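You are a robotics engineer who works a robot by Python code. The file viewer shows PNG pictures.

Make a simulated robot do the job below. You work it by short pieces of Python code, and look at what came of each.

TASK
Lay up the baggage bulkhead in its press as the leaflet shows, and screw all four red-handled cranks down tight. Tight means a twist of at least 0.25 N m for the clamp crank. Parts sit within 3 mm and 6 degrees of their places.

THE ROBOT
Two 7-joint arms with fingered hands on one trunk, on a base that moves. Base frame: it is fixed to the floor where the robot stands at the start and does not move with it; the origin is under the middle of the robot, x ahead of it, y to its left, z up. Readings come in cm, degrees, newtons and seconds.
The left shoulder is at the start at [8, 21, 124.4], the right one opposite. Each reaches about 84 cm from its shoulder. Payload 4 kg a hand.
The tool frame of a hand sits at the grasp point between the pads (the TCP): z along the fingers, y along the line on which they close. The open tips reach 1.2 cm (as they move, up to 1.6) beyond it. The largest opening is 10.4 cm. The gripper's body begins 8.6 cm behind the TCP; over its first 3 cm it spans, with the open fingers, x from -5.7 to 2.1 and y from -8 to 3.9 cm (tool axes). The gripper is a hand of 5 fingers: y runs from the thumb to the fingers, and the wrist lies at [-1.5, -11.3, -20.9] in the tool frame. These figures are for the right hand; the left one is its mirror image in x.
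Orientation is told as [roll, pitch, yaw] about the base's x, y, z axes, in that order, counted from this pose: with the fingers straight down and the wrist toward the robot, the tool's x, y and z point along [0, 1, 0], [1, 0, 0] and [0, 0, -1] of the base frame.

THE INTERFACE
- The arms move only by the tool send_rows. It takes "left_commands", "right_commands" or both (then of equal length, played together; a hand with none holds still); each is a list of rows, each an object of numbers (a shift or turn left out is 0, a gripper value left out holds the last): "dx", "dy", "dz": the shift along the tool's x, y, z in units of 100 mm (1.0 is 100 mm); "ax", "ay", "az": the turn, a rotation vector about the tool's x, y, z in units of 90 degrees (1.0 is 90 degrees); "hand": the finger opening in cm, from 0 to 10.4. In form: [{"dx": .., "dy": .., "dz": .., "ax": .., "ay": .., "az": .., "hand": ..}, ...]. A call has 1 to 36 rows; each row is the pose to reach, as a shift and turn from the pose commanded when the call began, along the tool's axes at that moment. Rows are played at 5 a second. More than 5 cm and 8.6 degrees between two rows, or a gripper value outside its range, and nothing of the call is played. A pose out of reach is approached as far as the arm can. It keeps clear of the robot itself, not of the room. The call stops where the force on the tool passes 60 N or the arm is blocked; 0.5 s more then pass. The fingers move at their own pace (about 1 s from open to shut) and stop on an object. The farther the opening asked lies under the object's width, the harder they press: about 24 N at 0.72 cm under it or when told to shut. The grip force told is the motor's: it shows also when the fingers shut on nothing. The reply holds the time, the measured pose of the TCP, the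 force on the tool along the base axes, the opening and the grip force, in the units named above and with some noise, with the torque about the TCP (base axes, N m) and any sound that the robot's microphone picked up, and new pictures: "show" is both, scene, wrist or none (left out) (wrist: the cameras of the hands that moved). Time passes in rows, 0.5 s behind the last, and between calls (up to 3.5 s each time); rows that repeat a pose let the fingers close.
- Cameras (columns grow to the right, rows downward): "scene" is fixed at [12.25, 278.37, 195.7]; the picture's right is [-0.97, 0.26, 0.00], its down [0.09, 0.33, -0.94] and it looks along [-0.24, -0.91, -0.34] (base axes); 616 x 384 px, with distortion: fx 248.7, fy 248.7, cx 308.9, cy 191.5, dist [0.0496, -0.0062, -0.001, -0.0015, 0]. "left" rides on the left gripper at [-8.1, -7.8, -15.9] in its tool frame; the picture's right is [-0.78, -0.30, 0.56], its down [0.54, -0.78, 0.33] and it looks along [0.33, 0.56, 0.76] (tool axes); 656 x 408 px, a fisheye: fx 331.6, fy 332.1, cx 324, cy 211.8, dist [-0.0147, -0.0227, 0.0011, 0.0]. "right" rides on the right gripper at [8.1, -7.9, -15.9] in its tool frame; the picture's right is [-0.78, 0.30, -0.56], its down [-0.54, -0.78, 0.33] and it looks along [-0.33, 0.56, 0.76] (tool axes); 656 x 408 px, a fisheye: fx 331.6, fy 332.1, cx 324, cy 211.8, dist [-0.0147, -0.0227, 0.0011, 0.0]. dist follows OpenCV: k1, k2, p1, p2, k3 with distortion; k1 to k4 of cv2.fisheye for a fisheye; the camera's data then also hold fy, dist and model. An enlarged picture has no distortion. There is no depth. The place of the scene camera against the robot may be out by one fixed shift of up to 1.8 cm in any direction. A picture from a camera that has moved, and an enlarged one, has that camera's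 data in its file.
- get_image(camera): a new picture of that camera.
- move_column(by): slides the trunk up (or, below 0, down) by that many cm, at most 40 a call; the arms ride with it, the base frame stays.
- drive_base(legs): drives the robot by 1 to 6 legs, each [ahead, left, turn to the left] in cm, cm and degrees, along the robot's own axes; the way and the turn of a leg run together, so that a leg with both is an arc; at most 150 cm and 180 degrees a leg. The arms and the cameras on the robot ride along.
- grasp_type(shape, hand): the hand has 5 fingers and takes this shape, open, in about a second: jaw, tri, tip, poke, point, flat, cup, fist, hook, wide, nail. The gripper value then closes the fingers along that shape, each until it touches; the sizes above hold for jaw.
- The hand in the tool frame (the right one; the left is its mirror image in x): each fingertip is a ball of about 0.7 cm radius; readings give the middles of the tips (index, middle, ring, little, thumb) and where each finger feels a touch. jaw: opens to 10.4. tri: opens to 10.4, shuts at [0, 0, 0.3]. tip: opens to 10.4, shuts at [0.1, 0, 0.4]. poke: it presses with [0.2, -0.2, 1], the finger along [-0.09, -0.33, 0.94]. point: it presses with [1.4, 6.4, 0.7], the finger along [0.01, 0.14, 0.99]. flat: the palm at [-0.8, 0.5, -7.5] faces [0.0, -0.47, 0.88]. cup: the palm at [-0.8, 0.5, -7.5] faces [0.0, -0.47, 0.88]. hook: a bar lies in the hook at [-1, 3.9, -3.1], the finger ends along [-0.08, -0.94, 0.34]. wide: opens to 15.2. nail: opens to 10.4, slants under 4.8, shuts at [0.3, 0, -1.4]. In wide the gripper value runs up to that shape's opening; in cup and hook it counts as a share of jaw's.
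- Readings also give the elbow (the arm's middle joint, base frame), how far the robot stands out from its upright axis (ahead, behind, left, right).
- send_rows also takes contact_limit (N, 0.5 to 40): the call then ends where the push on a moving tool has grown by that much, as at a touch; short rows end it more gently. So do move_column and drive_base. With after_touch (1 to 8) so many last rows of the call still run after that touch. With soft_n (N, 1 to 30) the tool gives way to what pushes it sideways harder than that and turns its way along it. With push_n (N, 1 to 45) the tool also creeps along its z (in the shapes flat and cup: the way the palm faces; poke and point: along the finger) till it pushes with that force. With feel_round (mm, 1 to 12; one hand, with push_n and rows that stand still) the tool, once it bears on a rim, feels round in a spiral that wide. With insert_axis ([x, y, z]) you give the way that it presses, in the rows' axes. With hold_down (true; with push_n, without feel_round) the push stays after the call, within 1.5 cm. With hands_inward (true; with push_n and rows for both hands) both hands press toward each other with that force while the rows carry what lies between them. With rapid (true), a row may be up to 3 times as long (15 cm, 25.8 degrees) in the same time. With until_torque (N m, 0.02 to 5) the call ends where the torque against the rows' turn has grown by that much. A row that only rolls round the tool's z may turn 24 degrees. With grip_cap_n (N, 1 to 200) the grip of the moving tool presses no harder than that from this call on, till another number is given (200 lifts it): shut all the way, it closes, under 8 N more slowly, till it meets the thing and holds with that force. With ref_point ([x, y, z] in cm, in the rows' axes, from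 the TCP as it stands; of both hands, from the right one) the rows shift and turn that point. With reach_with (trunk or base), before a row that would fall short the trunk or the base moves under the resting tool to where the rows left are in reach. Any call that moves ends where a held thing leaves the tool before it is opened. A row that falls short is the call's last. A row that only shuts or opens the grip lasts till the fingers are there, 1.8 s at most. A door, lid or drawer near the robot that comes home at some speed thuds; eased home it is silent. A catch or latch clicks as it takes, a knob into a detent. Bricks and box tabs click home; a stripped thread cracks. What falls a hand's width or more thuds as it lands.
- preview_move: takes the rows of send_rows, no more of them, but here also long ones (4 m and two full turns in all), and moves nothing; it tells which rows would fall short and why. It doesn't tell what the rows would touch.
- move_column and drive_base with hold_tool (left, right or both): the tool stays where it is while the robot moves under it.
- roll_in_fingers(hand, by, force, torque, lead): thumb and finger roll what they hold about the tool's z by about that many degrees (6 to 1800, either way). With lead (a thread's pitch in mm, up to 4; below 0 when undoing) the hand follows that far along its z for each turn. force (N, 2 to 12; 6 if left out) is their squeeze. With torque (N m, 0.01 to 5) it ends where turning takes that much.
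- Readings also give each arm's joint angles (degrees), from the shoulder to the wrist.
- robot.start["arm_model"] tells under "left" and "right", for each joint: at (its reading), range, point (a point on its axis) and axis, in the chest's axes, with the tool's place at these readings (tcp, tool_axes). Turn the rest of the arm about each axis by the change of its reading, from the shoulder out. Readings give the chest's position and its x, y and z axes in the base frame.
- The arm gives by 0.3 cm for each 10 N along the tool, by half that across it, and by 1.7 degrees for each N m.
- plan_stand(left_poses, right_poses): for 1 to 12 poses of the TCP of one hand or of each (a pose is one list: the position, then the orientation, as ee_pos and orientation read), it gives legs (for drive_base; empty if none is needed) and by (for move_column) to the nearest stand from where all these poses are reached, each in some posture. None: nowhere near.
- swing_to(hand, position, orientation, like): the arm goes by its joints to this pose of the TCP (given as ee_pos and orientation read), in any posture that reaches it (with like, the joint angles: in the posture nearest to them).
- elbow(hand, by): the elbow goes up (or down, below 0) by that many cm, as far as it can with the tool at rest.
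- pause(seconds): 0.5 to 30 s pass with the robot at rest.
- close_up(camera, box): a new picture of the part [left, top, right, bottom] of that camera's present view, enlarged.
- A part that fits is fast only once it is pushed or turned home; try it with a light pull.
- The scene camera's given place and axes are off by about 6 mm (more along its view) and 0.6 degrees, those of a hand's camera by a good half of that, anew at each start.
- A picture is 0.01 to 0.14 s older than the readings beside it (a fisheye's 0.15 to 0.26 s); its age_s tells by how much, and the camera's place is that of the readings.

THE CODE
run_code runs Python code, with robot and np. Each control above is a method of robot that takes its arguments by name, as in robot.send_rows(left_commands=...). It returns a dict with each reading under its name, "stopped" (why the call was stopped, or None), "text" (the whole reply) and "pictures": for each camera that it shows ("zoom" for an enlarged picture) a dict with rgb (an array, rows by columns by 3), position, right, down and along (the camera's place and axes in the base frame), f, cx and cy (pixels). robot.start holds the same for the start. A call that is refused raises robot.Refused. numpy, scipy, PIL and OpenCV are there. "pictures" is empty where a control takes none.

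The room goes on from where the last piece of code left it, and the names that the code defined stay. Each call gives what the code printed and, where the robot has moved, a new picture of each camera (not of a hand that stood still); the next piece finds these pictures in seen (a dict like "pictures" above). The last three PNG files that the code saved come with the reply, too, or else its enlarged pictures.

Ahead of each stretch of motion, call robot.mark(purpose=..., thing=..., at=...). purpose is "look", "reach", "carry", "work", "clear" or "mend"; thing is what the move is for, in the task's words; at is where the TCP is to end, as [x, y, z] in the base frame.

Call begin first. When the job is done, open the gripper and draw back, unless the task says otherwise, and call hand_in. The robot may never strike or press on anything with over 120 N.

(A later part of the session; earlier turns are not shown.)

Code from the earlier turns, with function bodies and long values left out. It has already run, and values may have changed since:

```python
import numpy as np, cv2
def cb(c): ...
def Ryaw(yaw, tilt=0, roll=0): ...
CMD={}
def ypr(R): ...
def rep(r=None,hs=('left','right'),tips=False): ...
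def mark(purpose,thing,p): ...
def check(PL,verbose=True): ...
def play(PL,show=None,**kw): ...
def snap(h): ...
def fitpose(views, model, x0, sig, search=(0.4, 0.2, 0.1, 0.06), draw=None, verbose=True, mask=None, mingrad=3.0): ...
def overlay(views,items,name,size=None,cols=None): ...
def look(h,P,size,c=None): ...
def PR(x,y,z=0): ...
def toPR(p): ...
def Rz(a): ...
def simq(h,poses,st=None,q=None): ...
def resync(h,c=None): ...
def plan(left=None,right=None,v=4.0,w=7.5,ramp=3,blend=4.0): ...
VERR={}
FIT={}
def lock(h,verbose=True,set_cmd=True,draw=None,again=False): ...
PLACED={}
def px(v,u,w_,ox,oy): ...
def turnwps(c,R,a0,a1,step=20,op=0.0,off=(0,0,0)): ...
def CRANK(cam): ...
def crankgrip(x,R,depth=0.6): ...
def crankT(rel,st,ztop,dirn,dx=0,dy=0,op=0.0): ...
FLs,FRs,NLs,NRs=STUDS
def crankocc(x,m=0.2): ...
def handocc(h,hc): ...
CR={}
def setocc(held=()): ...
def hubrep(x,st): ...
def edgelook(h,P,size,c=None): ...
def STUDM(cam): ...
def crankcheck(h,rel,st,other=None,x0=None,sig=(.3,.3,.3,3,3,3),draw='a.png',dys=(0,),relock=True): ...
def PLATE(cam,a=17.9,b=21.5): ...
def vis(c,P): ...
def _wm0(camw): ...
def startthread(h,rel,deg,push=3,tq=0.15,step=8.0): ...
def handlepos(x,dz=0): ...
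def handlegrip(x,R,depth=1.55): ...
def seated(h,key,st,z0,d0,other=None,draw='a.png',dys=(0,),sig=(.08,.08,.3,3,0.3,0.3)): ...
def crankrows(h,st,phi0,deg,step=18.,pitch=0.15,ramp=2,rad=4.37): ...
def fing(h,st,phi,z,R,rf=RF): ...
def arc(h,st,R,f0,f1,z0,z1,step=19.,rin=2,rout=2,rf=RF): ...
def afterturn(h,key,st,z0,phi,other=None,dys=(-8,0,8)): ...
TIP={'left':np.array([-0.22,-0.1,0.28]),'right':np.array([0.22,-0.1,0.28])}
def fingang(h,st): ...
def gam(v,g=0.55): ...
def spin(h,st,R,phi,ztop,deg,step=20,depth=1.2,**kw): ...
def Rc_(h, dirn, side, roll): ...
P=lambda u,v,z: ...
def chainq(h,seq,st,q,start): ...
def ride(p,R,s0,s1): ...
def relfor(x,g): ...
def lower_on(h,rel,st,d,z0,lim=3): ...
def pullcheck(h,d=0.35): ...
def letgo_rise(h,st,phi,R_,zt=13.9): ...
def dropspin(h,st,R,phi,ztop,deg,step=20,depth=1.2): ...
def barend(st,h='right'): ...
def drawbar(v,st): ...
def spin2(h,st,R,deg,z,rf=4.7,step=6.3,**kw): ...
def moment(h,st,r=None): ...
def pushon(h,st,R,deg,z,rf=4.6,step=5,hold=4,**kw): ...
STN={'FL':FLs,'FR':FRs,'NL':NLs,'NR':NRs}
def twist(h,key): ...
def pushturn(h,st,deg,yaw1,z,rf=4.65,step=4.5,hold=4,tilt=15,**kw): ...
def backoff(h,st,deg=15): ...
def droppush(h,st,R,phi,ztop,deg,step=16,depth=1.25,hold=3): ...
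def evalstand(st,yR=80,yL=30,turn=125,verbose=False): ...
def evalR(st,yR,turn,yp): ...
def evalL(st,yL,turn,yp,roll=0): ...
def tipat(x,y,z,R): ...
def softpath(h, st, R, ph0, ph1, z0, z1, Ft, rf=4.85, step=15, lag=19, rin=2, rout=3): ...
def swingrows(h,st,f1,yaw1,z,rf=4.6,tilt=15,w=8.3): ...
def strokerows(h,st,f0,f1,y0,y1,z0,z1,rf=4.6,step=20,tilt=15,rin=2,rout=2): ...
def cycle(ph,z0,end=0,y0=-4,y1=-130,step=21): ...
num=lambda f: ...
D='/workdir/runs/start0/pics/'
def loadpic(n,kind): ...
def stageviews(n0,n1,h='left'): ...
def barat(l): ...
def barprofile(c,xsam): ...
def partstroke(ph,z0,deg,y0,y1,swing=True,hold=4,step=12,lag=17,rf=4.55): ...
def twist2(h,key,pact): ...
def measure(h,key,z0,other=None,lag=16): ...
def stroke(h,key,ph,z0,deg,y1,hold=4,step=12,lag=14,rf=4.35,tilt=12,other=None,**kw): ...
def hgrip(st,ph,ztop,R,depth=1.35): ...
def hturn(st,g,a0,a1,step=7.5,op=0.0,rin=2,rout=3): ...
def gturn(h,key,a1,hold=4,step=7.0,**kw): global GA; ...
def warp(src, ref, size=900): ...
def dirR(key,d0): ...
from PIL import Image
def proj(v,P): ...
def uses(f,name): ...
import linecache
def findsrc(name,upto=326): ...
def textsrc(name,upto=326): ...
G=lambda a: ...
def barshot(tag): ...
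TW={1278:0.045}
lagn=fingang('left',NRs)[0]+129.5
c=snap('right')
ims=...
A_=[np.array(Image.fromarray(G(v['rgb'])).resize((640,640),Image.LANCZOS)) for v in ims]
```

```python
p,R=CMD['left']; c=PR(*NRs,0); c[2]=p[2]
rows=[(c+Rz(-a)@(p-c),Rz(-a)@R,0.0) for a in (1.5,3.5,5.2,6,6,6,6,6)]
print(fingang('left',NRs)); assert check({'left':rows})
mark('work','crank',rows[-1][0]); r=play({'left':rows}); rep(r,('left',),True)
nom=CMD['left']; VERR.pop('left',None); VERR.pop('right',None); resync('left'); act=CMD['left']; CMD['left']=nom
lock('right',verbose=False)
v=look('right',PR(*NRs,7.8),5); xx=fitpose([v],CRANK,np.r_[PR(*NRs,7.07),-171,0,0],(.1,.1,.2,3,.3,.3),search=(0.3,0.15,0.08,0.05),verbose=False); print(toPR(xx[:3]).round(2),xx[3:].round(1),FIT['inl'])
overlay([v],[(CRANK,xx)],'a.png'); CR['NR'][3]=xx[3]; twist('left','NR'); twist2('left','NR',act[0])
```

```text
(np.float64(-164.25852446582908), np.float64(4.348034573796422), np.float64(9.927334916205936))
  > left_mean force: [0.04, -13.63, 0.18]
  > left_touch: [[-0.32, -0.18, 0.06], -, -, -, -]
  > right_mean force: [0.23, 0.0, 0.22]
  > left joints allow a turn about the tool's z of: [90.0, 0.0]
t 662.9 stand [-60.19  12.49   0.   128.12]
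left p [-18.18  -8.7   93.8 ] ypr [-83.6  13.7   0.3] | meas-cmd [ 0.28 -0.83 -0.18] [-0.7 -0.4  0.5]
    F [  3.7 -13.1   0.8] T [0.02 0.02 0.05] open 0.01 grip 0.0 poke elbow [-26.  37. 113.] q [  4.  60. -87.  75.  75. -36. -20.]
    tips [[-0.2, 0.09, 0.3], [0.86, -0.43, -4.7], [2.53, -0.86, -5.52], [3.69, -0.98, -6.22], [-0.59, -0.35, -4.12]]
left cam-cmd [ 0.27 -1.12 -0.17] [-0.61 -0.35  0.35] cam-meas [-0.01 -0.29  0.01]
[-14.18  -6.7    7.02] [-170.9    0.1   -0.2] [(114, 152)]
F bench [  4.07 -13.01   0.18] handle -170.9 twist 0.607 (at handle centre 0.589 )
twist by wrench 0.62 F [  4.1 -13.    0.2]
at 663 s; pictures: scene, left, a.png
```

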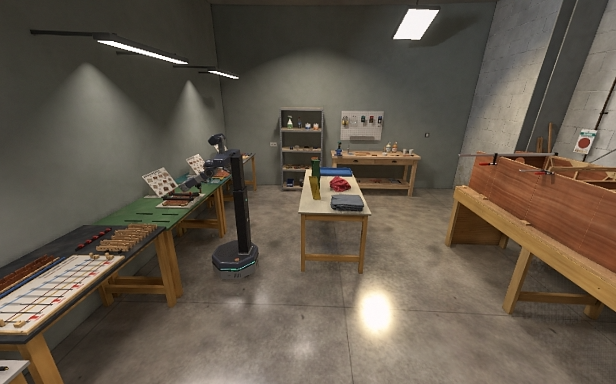

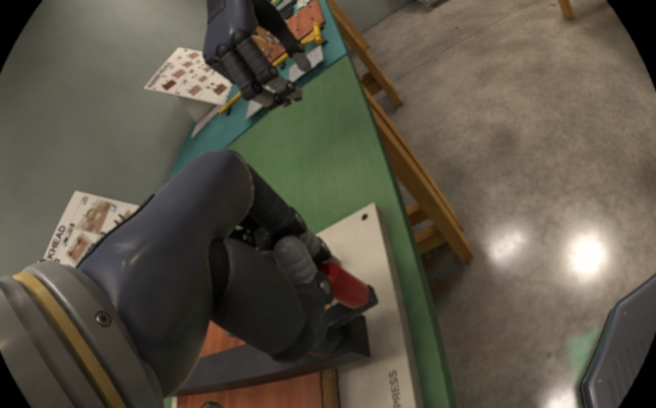

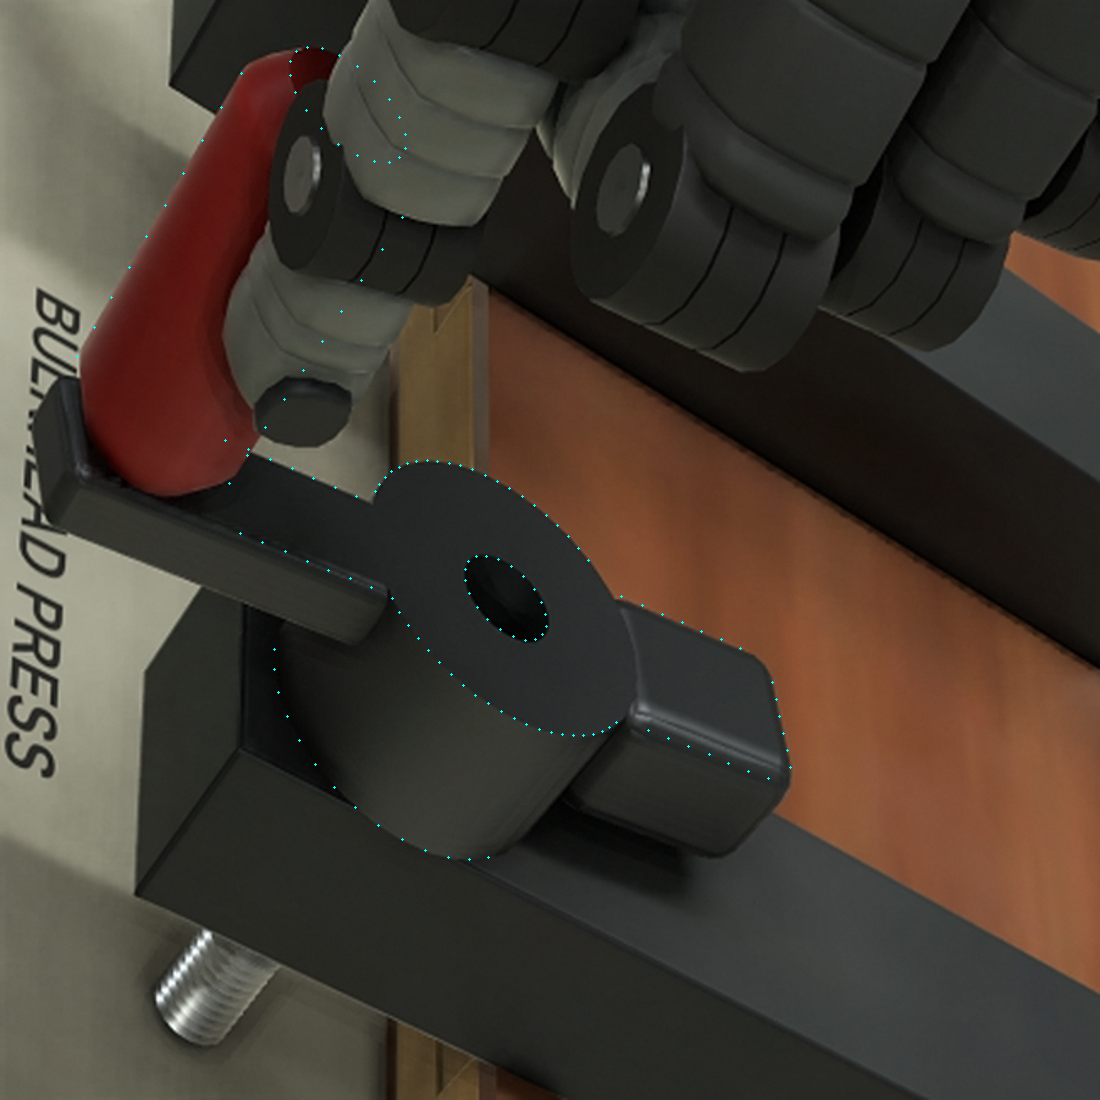

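```python
import os,json,glob
TW[1434]=0.61
print(textsrc('loadpic')[1], textsrc('cb')[1]); print(D)
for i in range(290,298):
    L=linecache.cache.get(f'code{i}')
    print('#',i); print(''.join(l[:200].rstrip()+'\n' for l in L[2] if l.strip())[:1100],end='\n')
```

```text
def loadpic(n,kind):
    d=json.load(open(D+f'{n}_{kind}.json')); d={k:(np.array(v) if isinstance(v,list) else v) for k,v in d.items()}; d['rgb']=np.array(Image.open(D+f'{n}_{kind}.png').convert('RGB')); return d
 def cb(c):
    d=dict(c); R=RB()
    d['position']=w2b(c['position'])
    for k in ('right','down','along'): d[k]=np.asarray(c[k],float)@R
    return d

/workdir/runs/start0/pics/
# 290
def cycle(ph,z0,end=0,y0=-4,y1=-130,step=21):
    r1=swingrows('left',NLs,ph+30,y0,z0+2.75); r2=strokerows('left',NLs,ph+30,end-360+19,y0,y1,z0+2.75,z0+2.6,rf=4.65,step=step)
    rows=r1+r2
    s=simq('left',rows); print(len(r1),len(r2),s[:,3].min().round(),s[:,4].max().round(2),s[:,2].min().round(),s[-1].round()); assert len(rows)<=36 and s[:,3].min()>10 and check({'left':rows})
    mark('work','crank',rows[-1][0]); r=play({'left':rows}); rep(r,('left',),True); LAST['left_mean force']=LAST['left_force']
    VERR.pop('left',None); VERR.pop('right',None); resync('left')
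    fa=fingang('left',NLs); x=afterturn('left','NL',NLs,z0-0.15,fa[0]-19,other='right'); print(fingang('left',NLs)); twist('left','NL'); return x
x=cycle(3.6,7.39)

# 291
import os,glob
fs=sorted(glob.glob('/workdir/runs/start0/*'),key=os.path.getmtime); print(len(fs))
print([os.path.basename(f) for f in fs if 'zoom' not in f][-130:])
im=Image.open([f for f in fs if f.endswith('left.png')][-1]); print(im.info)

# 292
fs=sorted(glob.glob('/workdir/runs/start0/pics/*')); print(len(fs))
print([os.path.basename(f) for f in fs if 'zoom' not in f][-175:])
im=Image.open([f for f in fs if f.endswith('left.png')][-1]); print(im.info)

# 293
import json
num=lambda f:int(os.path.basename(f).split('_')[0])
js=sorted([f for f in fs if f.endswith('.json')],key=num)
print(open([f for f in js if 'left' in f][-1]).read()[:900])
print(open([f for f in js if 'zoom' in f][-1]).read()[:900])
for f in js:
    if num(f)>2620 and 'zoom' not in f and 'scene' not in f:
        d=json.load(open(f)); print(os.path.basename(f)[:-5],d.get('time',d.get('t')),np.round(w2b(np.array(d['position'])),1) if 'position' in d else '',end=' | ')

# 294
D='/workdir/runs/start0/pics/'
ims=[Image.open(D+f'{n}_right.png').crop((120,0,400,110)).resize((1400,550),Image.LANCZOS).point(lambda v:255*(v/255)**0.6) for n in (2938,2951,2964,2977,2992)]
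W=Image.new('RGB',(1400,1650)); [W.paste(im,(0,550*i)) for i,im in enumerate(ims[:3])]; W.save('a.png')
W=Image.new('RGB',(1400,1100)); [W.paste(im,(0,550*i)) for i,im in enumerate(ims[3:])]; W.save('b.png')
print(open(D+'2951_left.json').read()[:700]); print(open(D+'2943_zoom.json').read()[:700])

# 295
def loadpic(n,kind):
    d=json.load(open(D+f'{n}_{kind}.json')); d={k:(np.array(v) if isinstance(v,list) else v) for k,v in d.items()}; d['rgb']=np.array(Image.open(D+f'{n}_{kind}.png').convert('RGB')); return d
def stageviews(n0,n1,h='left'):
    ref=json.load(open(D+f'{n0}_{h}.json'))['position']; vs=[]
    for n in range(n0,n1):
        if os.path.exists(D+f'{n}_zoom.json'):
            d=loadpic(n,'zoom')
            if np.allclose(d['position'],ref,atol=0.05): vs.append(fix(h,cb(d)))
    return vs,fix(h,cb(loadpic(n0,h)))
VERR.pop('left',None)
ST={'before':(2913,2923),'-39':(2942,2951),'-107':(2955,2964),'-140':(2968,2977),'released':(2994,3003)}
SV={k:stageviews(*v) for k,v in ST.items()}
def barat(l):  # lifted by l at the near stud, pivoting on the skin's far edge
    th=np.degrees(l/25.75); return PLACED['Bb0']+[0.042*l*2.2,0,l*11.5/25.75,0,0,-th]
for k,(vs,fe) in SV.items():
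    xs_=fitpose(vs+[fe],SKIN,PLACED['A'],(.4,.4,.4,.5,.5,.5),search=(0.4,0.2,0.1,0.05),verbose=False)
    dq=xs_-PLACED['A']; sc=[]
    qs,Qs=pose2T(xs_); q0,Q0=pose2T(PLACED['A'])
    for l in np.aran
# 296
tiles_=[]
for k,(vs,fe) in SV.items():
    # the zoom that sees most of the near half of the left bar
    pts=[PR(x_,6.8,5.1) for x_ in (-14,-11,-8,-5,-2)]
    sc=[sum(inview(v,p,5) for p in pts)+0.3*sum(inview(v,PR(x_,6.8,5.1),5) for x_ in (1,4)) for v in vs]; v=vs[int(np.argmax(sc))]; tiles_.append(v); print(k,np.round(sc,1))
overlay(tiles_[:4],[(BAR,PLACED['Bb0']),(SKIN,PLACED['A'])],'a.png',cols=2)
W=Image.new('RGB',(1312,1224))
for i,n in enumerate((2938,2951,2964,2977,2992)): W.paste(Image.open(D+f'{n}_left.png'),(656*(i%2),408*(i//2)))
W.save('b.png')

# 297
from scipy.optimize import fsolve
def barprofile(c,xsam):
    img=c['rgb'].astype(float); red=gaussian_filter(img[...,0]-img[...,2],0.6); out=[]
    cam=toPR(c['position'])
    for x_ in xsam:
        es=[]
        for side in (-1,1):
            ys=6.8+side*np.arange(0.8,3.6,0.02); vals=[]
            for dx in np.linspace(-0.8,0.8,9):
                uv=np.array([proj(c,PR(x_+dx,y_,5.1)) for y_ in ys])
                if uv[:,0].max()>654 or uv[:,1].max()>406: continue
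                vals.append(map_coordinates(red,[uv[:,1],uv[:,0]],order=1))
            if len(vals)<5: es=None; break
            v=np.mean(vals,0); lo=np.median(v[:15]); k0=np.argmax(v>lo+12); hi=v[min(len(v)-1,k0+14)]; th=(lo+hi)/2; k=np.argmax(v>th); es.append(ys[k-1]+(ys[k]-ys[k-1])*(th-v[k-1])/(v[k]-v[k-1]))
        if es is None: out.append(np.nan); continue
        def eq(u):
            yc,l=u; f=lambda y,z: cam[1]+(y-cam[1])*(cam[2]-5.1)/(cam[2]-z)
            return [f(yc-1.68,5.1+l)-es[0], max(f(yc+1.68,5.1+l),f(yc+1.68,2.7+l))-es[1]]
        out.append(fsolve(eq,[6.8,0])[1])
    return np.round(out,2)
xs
at 663 s; pictures: none, as the robot has not moved
```

```python
L=linecache.cache['code297'][2]; j=[i for i,l in enumerate(L) if l.startswith('xs')][0]; src=''.join(L[j:]); print(src); exec(src)
# enlargements of the near-right stud taken by the right camera while FR was being tightened
out=[]
for n in range(2700,2925):
    f=D+f'{n}_zoom.json'
    if os.path.exists(f):
        d=json.load(open(f)); 
        if d['f']>1500: out.append((n,round(d['f']),np.round(d['position'],1).tolist(),np.round(d['along'],2).tolist()))
for o in out[-60:]: print(o)
```

```text
xsam=[10,8,6,-1,-3,-5,-7,-9]
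print(xsam)
for k,(n0,n1) in ST.items():
    res=[barprofile(fix('left',cb(loadpic(n,'left'))),xsam) for n in range(n0-1,n1+1) if os.path.exists(D+f'{n}_left.json')]
    print(k,len(res),np.nanmean(res,0).round(2))

[10, 8, 6, -1, -3, -5, -7, -9]
<string>:5: RuntimeWarning: Mean of empty slice
before 4 [-0.9  -0.98 -1.52 -2.08 -1.76 -2.08 -2.1    nan]
-39 4 [-0.13   nan   nan   nan   nan   nan   nan   nan]
-107 4 [  nan -1.12 -1.2  -1.04 -0.82   nan   nan   nan]
-140 4 [-0.17 -0.23 -2.44 -1.38 -0.53 -1.09   nan   nan]
released 4 [-0.8  -0.88 -0.93 -0.76 -0.72 -0.67   nan   nan]
(2709, 1854, [91.7, -16.9, 111.2], [-0.26, -0.77, -0.59])
(2710, 1663, [91.7, -16.9, 111.2], [-0.26, -0.77, -0.59])
(2719, 1740, [64.8, -55.4, 110.5], [0.64, 0.16, -0.75])
(2725, 1603, [64.8, -55.4, 110.5], [0.64, 0.16, -0.75])
(2733, 1854, [96.0, -22.8, 107.6], [-0.25, -0.77, -0.59])
(2743, 1740, [64.8, -55.4, 110.5], [0.64, 0.16, -0.75])
(2746, 1622, [64.8, -55.4, 110.5], [0.64, 0.16, -0.75])
(2749, 1619, [64.8, -55.4, 110.5], [0.64, 0.16, -0.75])
(2757, 1797, [100.2, -18.1, 107.4], [-0.25, -0.76, -0.59])
(2767, 1740, [64.8, -55.4, 110.5], [0.64, 0.16, -0.75])
(2773, 1630, [64.8, -55.4, 110.5], [0.64, 0.16, -0.75])
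(2777, 1930, [64.8, -55.4, 110.5], [0.64, 0.16, -0.75])
(2784, 1763, [96.2, -22.8, 107.2], [-0.24, -0.76, -0.6])
(2794, 1740, [64.8, -55.4, 110.5], [0.64, 0.16, -0.75])
(2800, 1617, [64.8, -55.4, 110.5], [0.64, 0.16, -0.75])
(2803, 1930, [64.8, -55.4, 110.5], [0.64, 0.16, -0.75])
(2812, 1806, [92.6, -21.8, 107.3], [-0.24, -0.76, -0.6])
(2821, 1740, [64.8, -55.4, 110.5], [0.64, 0.16, -0.75])
(2824, 1622, [64.8, -55.4, 110.5], [0.64, 0.16, -0.75])
(2827, 1617, [64.8, -55.4, 110.5], [0.64, 0.16, -0.75])
(2830, 1930, [64.8, -55.4, 110.5], [0.64, 0.16, -0.75])
(2837, 1575, [91.6, -20.4, 107.4], [-0.25, -0.76, -0.6])
(2838, 1863, [91.6, -20.4, 107.4], [-0.25, -0.76, -0.6])
(2847, 1740, [64.8, -55.4, 110.5], [0.64, 0.16, -0.75])
(2853, 1630, [64.8, -55.4, 110.5], [0.64, 0.16, -0.75])
(2856, 1930, [64.8, -55.4, 110.5], [0.64, 0.16, -0.75])
(2862, 1642, [98.8, -21.9, 107.3], [-0.64, -0.47, -0.61])
(2865, 1650, [98.8, -21.9, 107.3], [-0.64, -0.47, -0.61])
(2867, 1866, [98.8, -21.9, 107.3], [-0.64, -0.47, -0.61])
(2873, 1740, [64.8, -55.4, 110.5], [0.64, 0.16, -0.75])
(2879, 1630, [64.8, -55.4, 110.5], [0.64, 0.16, -0.75])
(2882, 1930, [64.8, -55.4, 110.5], [0.64, 0.16, -0.75])
(2889, 1736, [101.0, -20.6, 107.8], [-0.68, -0.36, -0.63])
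(2890, 1719, [101.0, -20.6, 107.8], [-0.68, -0.36, -0.63])
(2891, 1646, [101.0, -20.6, 107.8], [-0.68, -0.36, -0.63])
(2899, 1744, [64.7, -55.3, 110.6], [0.64, 0.16, -0.75])
(2905, 1617, [64.7, -55.3, 110.6], [0.64, 0.16, -0.75])
(2908, 1930, [64.7, -55.3, 110.6], [0.64, 0.16, -0.75])
(2918, 1615, [83.2, -8.6, 110.3], [0.6, -0.54, -0.59])
(2922, 1584, [83.2, -8.6, 110.3], [0.6, -0.54, -0.59])
at 663 s; pictures: none, as the robot has not moved
```

```python
lst=[]
for n in range(2715,2995):
    f=D+f'{n}_zoom.json'
    if os.path.exists(f):
        d=json.load(open(f))
        if np.allclose(d['position'],[64.8,-55.4,110.5],atol=0.5): lst.append((n,round(d['f']),round(d['cx']),round(d['cy'])))
print(lst)
ns=[n for n,f,cx,cy in lst if f>1900]; print(ns)
ims=[G(loadpic(n,'zoom')['rgb']) for n in ns]; print([i.shape for i in ims])
ims=[np.array(Image.fromarray(i).resize((500,500))) for i in ims][:8]; ims+=[ims[0]*0]*(8-len(ims))
Image.fromarray(np.vstack([np.hstack(ims[:4]),np.hstack(ims[4:])])).save('a.png')
```

```text
[(2718, 366, 785, 785), (2719, 1740, 467, 813), (2720, 624, 1075, 675), (2721, 1337, 1051, 694), (2722, 1000, 1015, 1005), (2723, 1286, 806, 1079), (2725, 1603, 121, 1240), (2742, 366, 785, 785), (2743, 1740, 467, 813), (2744, 624, 1075, 675), (2745, 1337, 1051, 694), (2746, 1622, 418, 1289), (2747, 1000, 1015, 1005), (2749, 1619, 125, 1252), (2766, 365, 784, 784), (2767, 1740, 467, 813), (2768, 624, 1075, 675), (2769, 1346, 1049, 691), (2770, 1000, 1015, 1005), (2771, 1286, 806, 1079), (2773, 1630, 133, 1250), (2777, 1930, 1972, 1887), (2793, 366, 784, 784), (2794, 1740, 467, 813), (2795, 624, 1075, 675), (2796, 1337, 1051, 694), (2797, 1000, 1015, 1005), (2798, 1286, 806, 1079), (2800, 1617, 138, 1240), (2803, 1930, 1972, 1887), (2820, 366, 785, 785),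 (2821, 1740, 467, 813), (2822, 624, 1075, 675), (2823, 1343, 1048, 695), (2824, 1622, 418, 1283), (2825, 1000, 1015, 1005), (2827, 1617, 138, 1240), (2830, 1930, 1972, 1887), (2846, 366, 784, 784), (2847, 1740, 467, 813), (2848, 624, 1075, 675), (2849, 1337, 1051, 694), (2850, 1000, 1015, 1005), (2851, 1286, 806, 1079), (2853, 1630, 136, 1250), (2856, 1930, 1972, 1887), (2872, 366, 785, 785), (2873, 1740, 467, 813), (2874, 624, 1075, 675), (2875, 1343, 1048, 695), (2876, 1000, 1015, 1007), (2877, 1286, 806, 1079), (2879, 1630, 136, 1250), (2882, 1930, 1972, 1887), (2898, 363, 778, 778), (2899, 1744, 462, 808), (2900, 633, 1078, 675), (2901, 1353, 1046, 687), (2902, 1006, 1013, 1006), (2903, 1281, 798, 1073), (2905, 1617, 138, 1240), (2908, 1930, 1972, 1887), (2925, 364, 781, 781), (2926, 1734, 473, 818), (2927, 611, 1072, 671), (2928, 1334, 1054, 689), (2929, 994, 1016, 1005), (2930, 1284, 810, 1078), (2932, 2025, 166, 1544), (2937, 1619, 141, 1241), (2980, 366, 786, 786), (2981, 1740, 467, 813), (2982, 617, 1073, 673), (2983, 1331, 1053, 693), (2984, 994, 1016, 1005), (2985, 1291, 813, 1085), (2987, 1875, 260, -86), (2988, 1868, 567, 279)]
[2777, 2803, 2830, 2856, 2882, 2908, 2932]
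[(656, 656, 3), (656, 656, 3), (656, 656, 3), (656, 656, 3), (656, 656, 3), (656, 656, 3), (656, 656, 3)]
at 663 s; pictures: a.png
```

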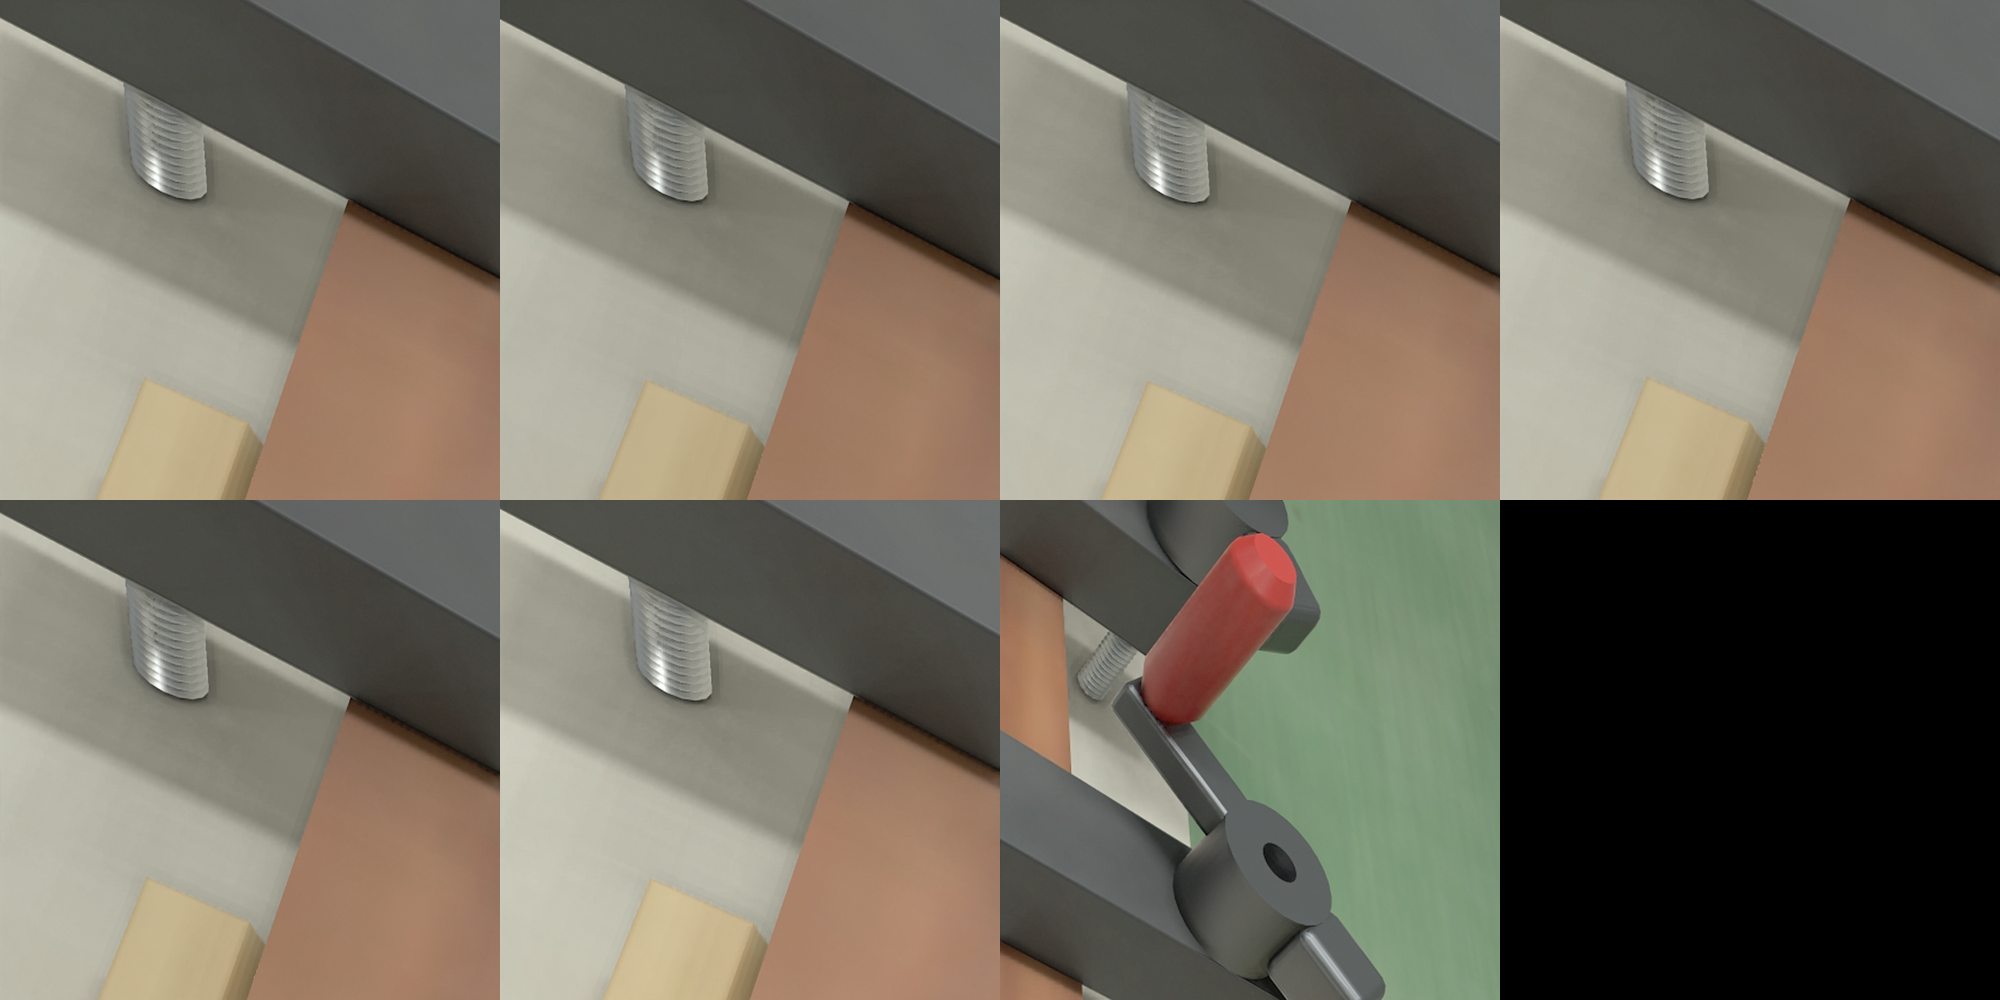

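```python
import cv2
from scipy.ndimage import gaussian_filter, map_coordinates
I=[loadpic(n,'zoom')['rgb'].astype(np.float32) for n in ns[:6]]
def shift(a,b,box):
    x0,y0,x1,y1=box; A=a[y0:y1,x0:x1].mean(2); B=b[y0-14:y1+14,x0-14:x1+14].mean(2)
    m=cv2.matchTemplate(B,A,cv2.TM_CCOEFF_NORMED); j,i=np.unravel_index(m.argmax(),m.shape)
    f=lambda l,c,r:0.5*(l-r)/(l-2*c+r)
    return np.array([i-14+f(m[j,i-1],m[j,i],m[j,i+1]),j-14+f(m[j-1,i],m[j,i],m[j+1,i])])
def edgey(im,xs,y0f,w=16,sgn=1):
    g=gaussian_filter(im.mean(2),1.0); o=[]
    for x_ in xs:
        ys=y0f(x_)+np.arange(-w,w,0.1); v=map_coordinates(g,[ys,np.full_like(ys,x_)],order=1); d=gaussian_filter(np.gradient(v),8)*sgn; o.append(ys[d.argmax()]-y0f(x_))
    return np.median(o)
sl=(262-26)/(457-0)
for k,im in enumerate(I):
    s1=shift(I[0],im,(160,200,290,280)); s2=shift(I[0],im,(140,480,350,620)); s=(s1+s2)/2; corr=s[1]-sl*s[0]
    e1=edgey(im,range(10,150,5),lambda x:26+sl*x)-corr; e2=edgey(im,range(290,440,5),lambda x:26+sl*x)-corr
    e3=edgey(im,range(380,640,6),lambda x:0+(x-325)*0.565)-(s[1]-0.565*s[0])
    e4=edgey(im,range(20,380,8),lambda x:272+x*0.46,w=25)-(s[1]-0.46*s[0])
    sk=np.median([ (lambda xs_:xs_[np.abs(gaussian_filter(np.gradient(map_coordinates(gaussian_filter(im[...,0]-im[...,1],1),[np.full_like(xs_,y_),xs_],order=1)),8)).argmax()]-(457-(y_-262)*0.335))(457-(y_-262)*0.335+np.arange(-12,12,0.1)) for y_ in np.arange(290,560,10.)])-(s[0]+0.335*s[1])
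    print(ns[k],s1.round(1),s2.round(1),'bottom edge',round(e1,1),round(e2,1),'top edge',round(e3,1),'shadow',round(e4,1),'skin edge',round(sk,1))
v=loadpic(2777,'zoom'); v=cb(v); P0=np.array(v['position']); print('px per cm (rows, normal to the bar edge):')
# same camera attitude in the bench frame, placed as it was then
camP=np.array([-17.9+20.2,-30.6,94.9]); print(v['along'].round(2),v['down'].round(2),v['right'].round(2),P0.round(1))
Pb=PR(-13,-8.55,2.7)
for d in ([0,0,1],[0,1,0]):
    u=proj(v,Pb+np.array(d)*0.1)-proj(v,Pb); print(d,(u*10).round(1),round((u[1]-sl*u[0])*10,1))
print(proj(v,Pb))
```

```text
2777 [ 0. -0.] [0. 0.] bottom edge -2.2 -0.6 top edge -4.6 shadow 3.6 skin edge -2.2
2803 [1.3 2. ] [1.8 2.2] bottom edge -1.8 -0.3 top edge -4.0 shadow 3.8 skin edge -2.1
2830 [3.6 4.2] [4.2 4.4] bottom edge -6.2 -4.3 top edge -8.2 shadow 3.7 skin edge -2.9
2856 [ 2.8 -0.2] [ 2.8 -1.1] bottom edge -3.5 -1.7 top edge -5.9 shadow 4.2 skin edge -2.3
2882 [2.6 0. ] [ 2.6 -1. ] bottom edge -6.8 -4.5 top edge -8.8 shadow 5.7 skin edge -2.6
2908 [6.5 1.4] [7.3 1.1] bottom edge -11.3 -8.4 top edge -13.3 shadow 6.2 skin edge -3.9
px per cm (rows, normal to the bar edge):
[ 0.57  0.35 -0.75] [ 0.17 -0.94 -0.31] [ 0.81 -0.05  0.59] [ -6.7 -37.9 110.5]
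[0, 0, 1] [ -3.8 -75.4] -73.4
[0, 1, 0] [ 19.6 -50.6] -60.7
[323.57692405 225.85540708]
at 663 s; pictures: none, as the robot has not moved
```

```python
CR['NR']=np.r_[PR(*NRs,7.07),-170.9,0,0]; CR['NL']=np.r_[PR(*NLs,7.1),-57.4,0,0]
f0,r0,z0=fingang('left',NRs); R=CMD['left'][1]; print(f0,r0,z0)
b=[fing('left',NRs,f0+a,z0+dz,Rz(w)@R,r0)+(0.0,) for a,dz,w in ((9,0,2),(22,0,6),(31,0.5,11),(34,1.9,17))]
RL_=Ryaw(18,14,0); top=fing('left',NLs,-57.4+33,13.0,RL_)
old=CMD['left']; CMD['left']=b[-1][:2]
PL=plan(left=[(b[-1][0]+[0.8,0.6,2.2],Rz(12)@b[-1][1],0.0),(top[0]+[-0.5,-0.7,0.9],Rz(-8)@RL_,0.0),(top[0],RL_,0.0)],blend=2,w=8.0,ramp=2); CMD['left']=old
rows=b+PL['left']; s=simq('left',rows); print(len(rows),s[:,3].min().round(),s[:,4].max().round(2),s[-1].round())
print(np.array([np.r_[toPR(p[0]+p[1]@TIP['left']),ypr(p[1])[0]] for p in rows]).round(1)); print(check({'left':rows}))
r2=strokerows('left',NLs,-24,-110,18,5,9.8,9.8,rf=4.35,step=8,tilt=14); print(simq('left',r2,q=np.radians(s[-1,5:]))[:,3].round())
```

```text
-170.25852446582905 4.348034573796419 9.927334916205936
18 13.0 0.0 [ -29.   31.  109.   13.    0.  -12.   52.  -71.   79.   -3. -102.   90.]
[[-18.4  -8.2   9.9 -82. ]
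 [-17.9  -9.1   9.9 -78. ]
 [-17.5  -9.6  10.4 -73. ]
 [-17.4  -9.8  11.8 -67. ]
 [-17.1  -9.6  12.5 -63.2]
 [-16.6  -9.   13.6 -55.6]
 [-15.9  -7.8  14.  -48. ]
 [-15.3  -6.2  14.  -40.4]
 [-14.6  -4.6  14.  -32.8]
 [-13.9  -3.1  14.  -25.1]
 [-13.2  -1.5  14.  -17.5]
 [-12.6   0.1  13.9  -9.9]
 [-11.9   1.7  13.9  -2.3]
 [-11.2   3.3  13.9   5.4]
 [-10.6   4.5  13.6  13. ]
 [-10.3   4.9  13.1  16.8]
 [-10.3   5.   13.   17.8]
 [-10.2   5.   13.   18. ]]
True
[17. 17. 17. 18. 18. 18. 18. 18. 18. 18. 18. 18.]
at 663 s; pictures: scene
```

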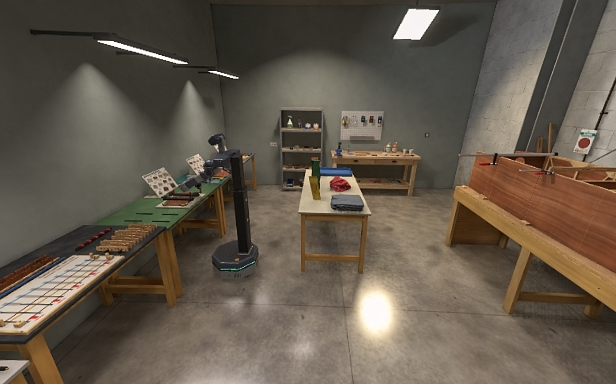

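```python
mark('reach','crank',top[0]); r=play({'left':rows}); rep(r,('left',),True)
VERR.pop('left',None); VERR.pop('right',None); resync('left')
x=afterturn('left','NL',NLs,7.1,-57.4,other='right',dys=(-3,0,3)); print(fingang('left',NLs))
xx=seated('left','NR',NRs,7.07,-170.9,other='right',draw='b.png',dys=(-3,0,3))
```

```text
> left joints allow a turn about the tool's z of: [230.0, -110.0]
t 666.8 stand [-60.19  12.49   0.   128.26]
left p [-10.21   4.49  96.8 ] ypr [18.4 14.   0.1] | meas-cmd [ 0.17 -0.38 -0.25] [0.1 0.  0.4]
    F [0.6 0.6 0.3] T [ 0.03  0.02 -0.03] open 0.01 grip 0.0 poke elbow [-30.  30. 109.] q [ -12.   51.  -70.   79.   -4. -102.   89.]
    tips [[-0.27, -0.02, 0.26], [0.86, -0.43, -4.7], [2.53, -0.86, -5.52], [3.69, -0.98, -6.22], [-0.59, -0.35, -4.12]]
left cam-cmd [ 0.29 -0.36 -0.21] [0.08 0.12 0.41] cam-meas [0.12 0.02 0.04]
lock left [(41, 86), (43, 57), (26, 41), (19, 22), (20, 24), (5, 9)] err [ 0.29  0.25  0.18 -0.08  0.17 -0.14]
   actual-cmd [-0.14 -0.04  0.04] [-0.07 -0.06 -0.41]
crank [-14.36   6.46  90.86 -60.29   0.34   0.06] [(113, 152), (61, 93)]
hub bottom - stud [-0.01  0.    5.11] axis tilt xy [ 0.1 -0.3] dir -60.3
(np.float64(-28.077131574183444), np.float64(4.713412201065083), np.float64(12.829679361733582))
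crank [ -14.4    -7.12   90.85 -169.8     0.21    0.24] [(87, 138), (114, 152)]
hub bottom - stud [-0.   -0.    5.09] axis tilt xy [-0.2  0.2] dir -169.8
at 667 s; pictures: scene, left, a.png, b.png
```

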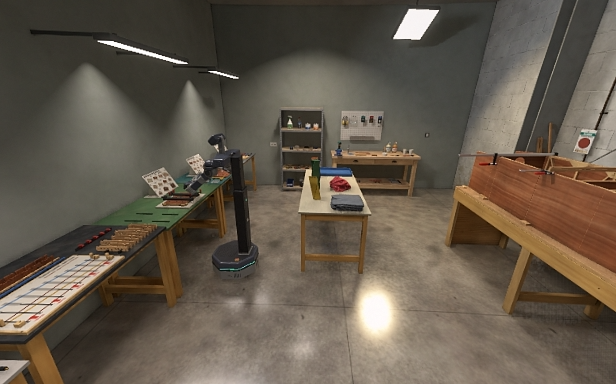

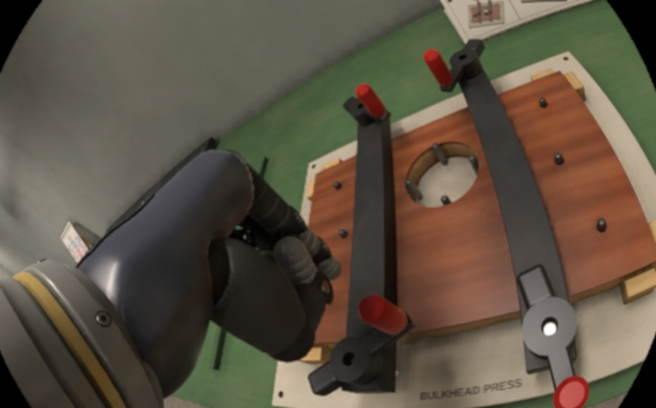

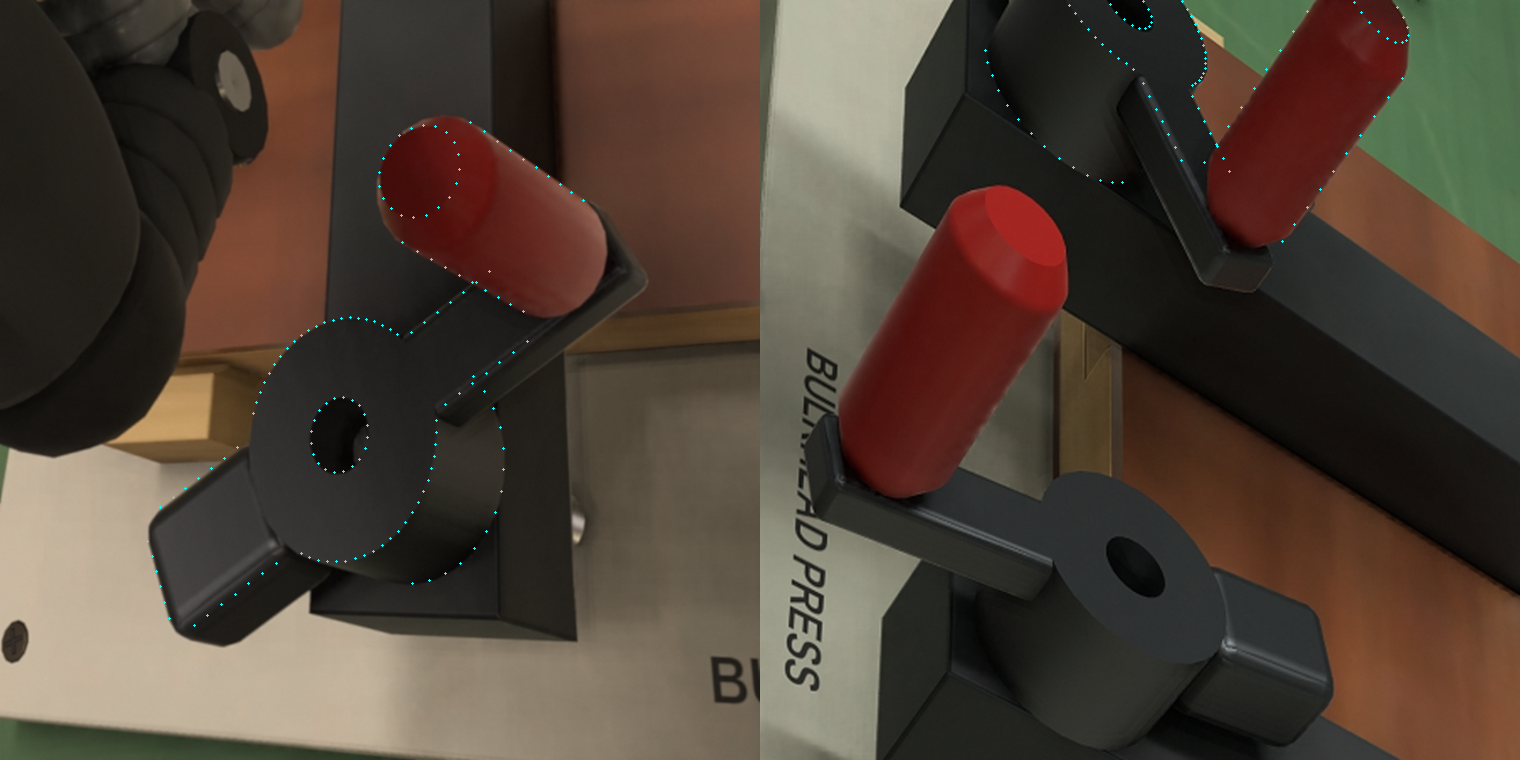

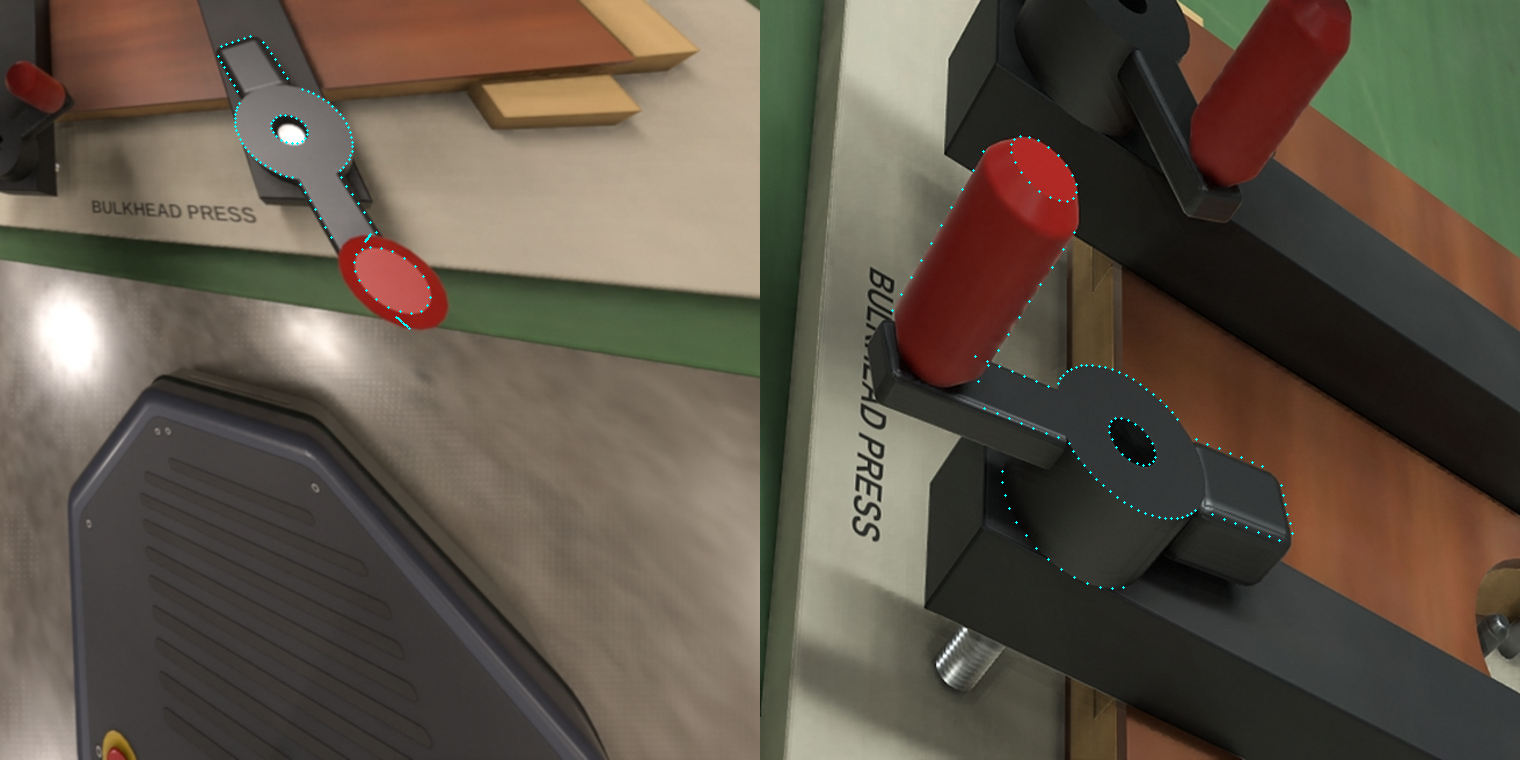

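```python
def trycrank(h,key,ph,z0,R,lag=6,rf=4.35,step=6,hold=4,other=None):
    st_=STN[key]; f0,r0,zc=fingang(h,st_); f0=ph+((f0-ph+180)%360-180); zt=z0+2.7
    drop=[fing(h,st_,f0+(ph+32-f0)*t,zc+(zt-zc)*t,R,r0+(rf-r0)*min(1,1.5*t))+(0.0,) for t in (0.25,0.65,0.92)]
    rows=drop+[a+(0.0,) for a in arc(h,st_,R,ph+32,ph+lag,zt,zt,step=step,rin=1.5,rout=3,rf=rf)]; rows+=[rows[-1]]*hold
    s=simq(h,rows); print(len(rows),s[:,3].min().round()); assert s[:,3].min()>8 and check({h:rows})
    mark('work','crank',rows[-1][0]); r=play({h:rows}); rep(r,(h,),True)
    return readtwist(h,key,z0,ph-2,other)
def readtwist(h,key,z0,ph,other=None,dys=(-6,0,6)):
    nom=CMD[h]; VERR.pop('left',None); VERR.pop('right',None); resync(h)
    x=afterturn(h,key,STN[key],z0,ph,other=other,dys=dys); act=CMD[h]; print('finger actual',np.round(fingang(h,STN[key]),2)); CMD[h]=nom
    print('finger nominal',np.round(fingang(h,STN[key]),2)); twist(h,key); twist2(h,key,act[0]); return x
x=trycrank('left','NL',-60.3,7.1,RL_,other='right')
```

```text
13 14.0
  > left_mean force: [4.47, 2.66, 0.12]
  > left_touch: [[-0.39, -0.28, 0.01], -, -, -, -]
  > right_mean force: [0.04, -0.04, 0.09]
  > left joints allow a turn about the tool's z of: [230.0, -100.0]
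t 669.9 stand [-60.19  12.49   0.   128.21]
left p [-11.38   3.47  93.83] ypr [18.6 14.1  0.1] | meas-cmd [ 0.47  0.31 -0.02] [ 0.1 -0.1  0.6]
    F [5.2 4.8 0.5] T [ 0.01 -0.01  0.02] open 0.01 grip 0.0 poke elbow [-31.  30. 108.] q [ -15.   48.  -70.   76.   -7. -101.   92.]
    tips [[-0.27, 0.21, 0.4], [0.86, -0.43, -4.7], [2.53, -0.86, -5.52], [3.69, -0.98, -6.22], [-0.59, -0.35, -4.12]]
left cam-cmd [0.46 0.23 0.08] [ 0.12 -0.07  0.67] cam-meas [-0.01 -0.08  0.1 ]
lock left [(62, 88), (41, 47), (20, 38), (24, 24), (16, 33), (4, 12)] err [-0.04 -0.13  0.05  0.03  0.07  0.  ]
   actual-cmd [-0.07  0.04 -0.03] [0.13 0.02 0.06]
crank [-14.34   6.45  90.85 -60.97   0.21  -0.13] [(71, 152), (68, 91)]
hub bottom - stud [ 0.   -0.01  5.1 ] axis tilt xy [ 0.2 -0.1] dir -61.0
finger actual [-48.03   4.39   9.85]
finger nominal [-54.3    4.35   9.8 ]
F bench [3.48 3.86 0.12] handle -61.0 twist 0.23 (at handle centre 0.215 )
twist by wrench 0.238 F [3.5 3.9 0.1]
at 670 s; pictures: scene, left, a.png
```

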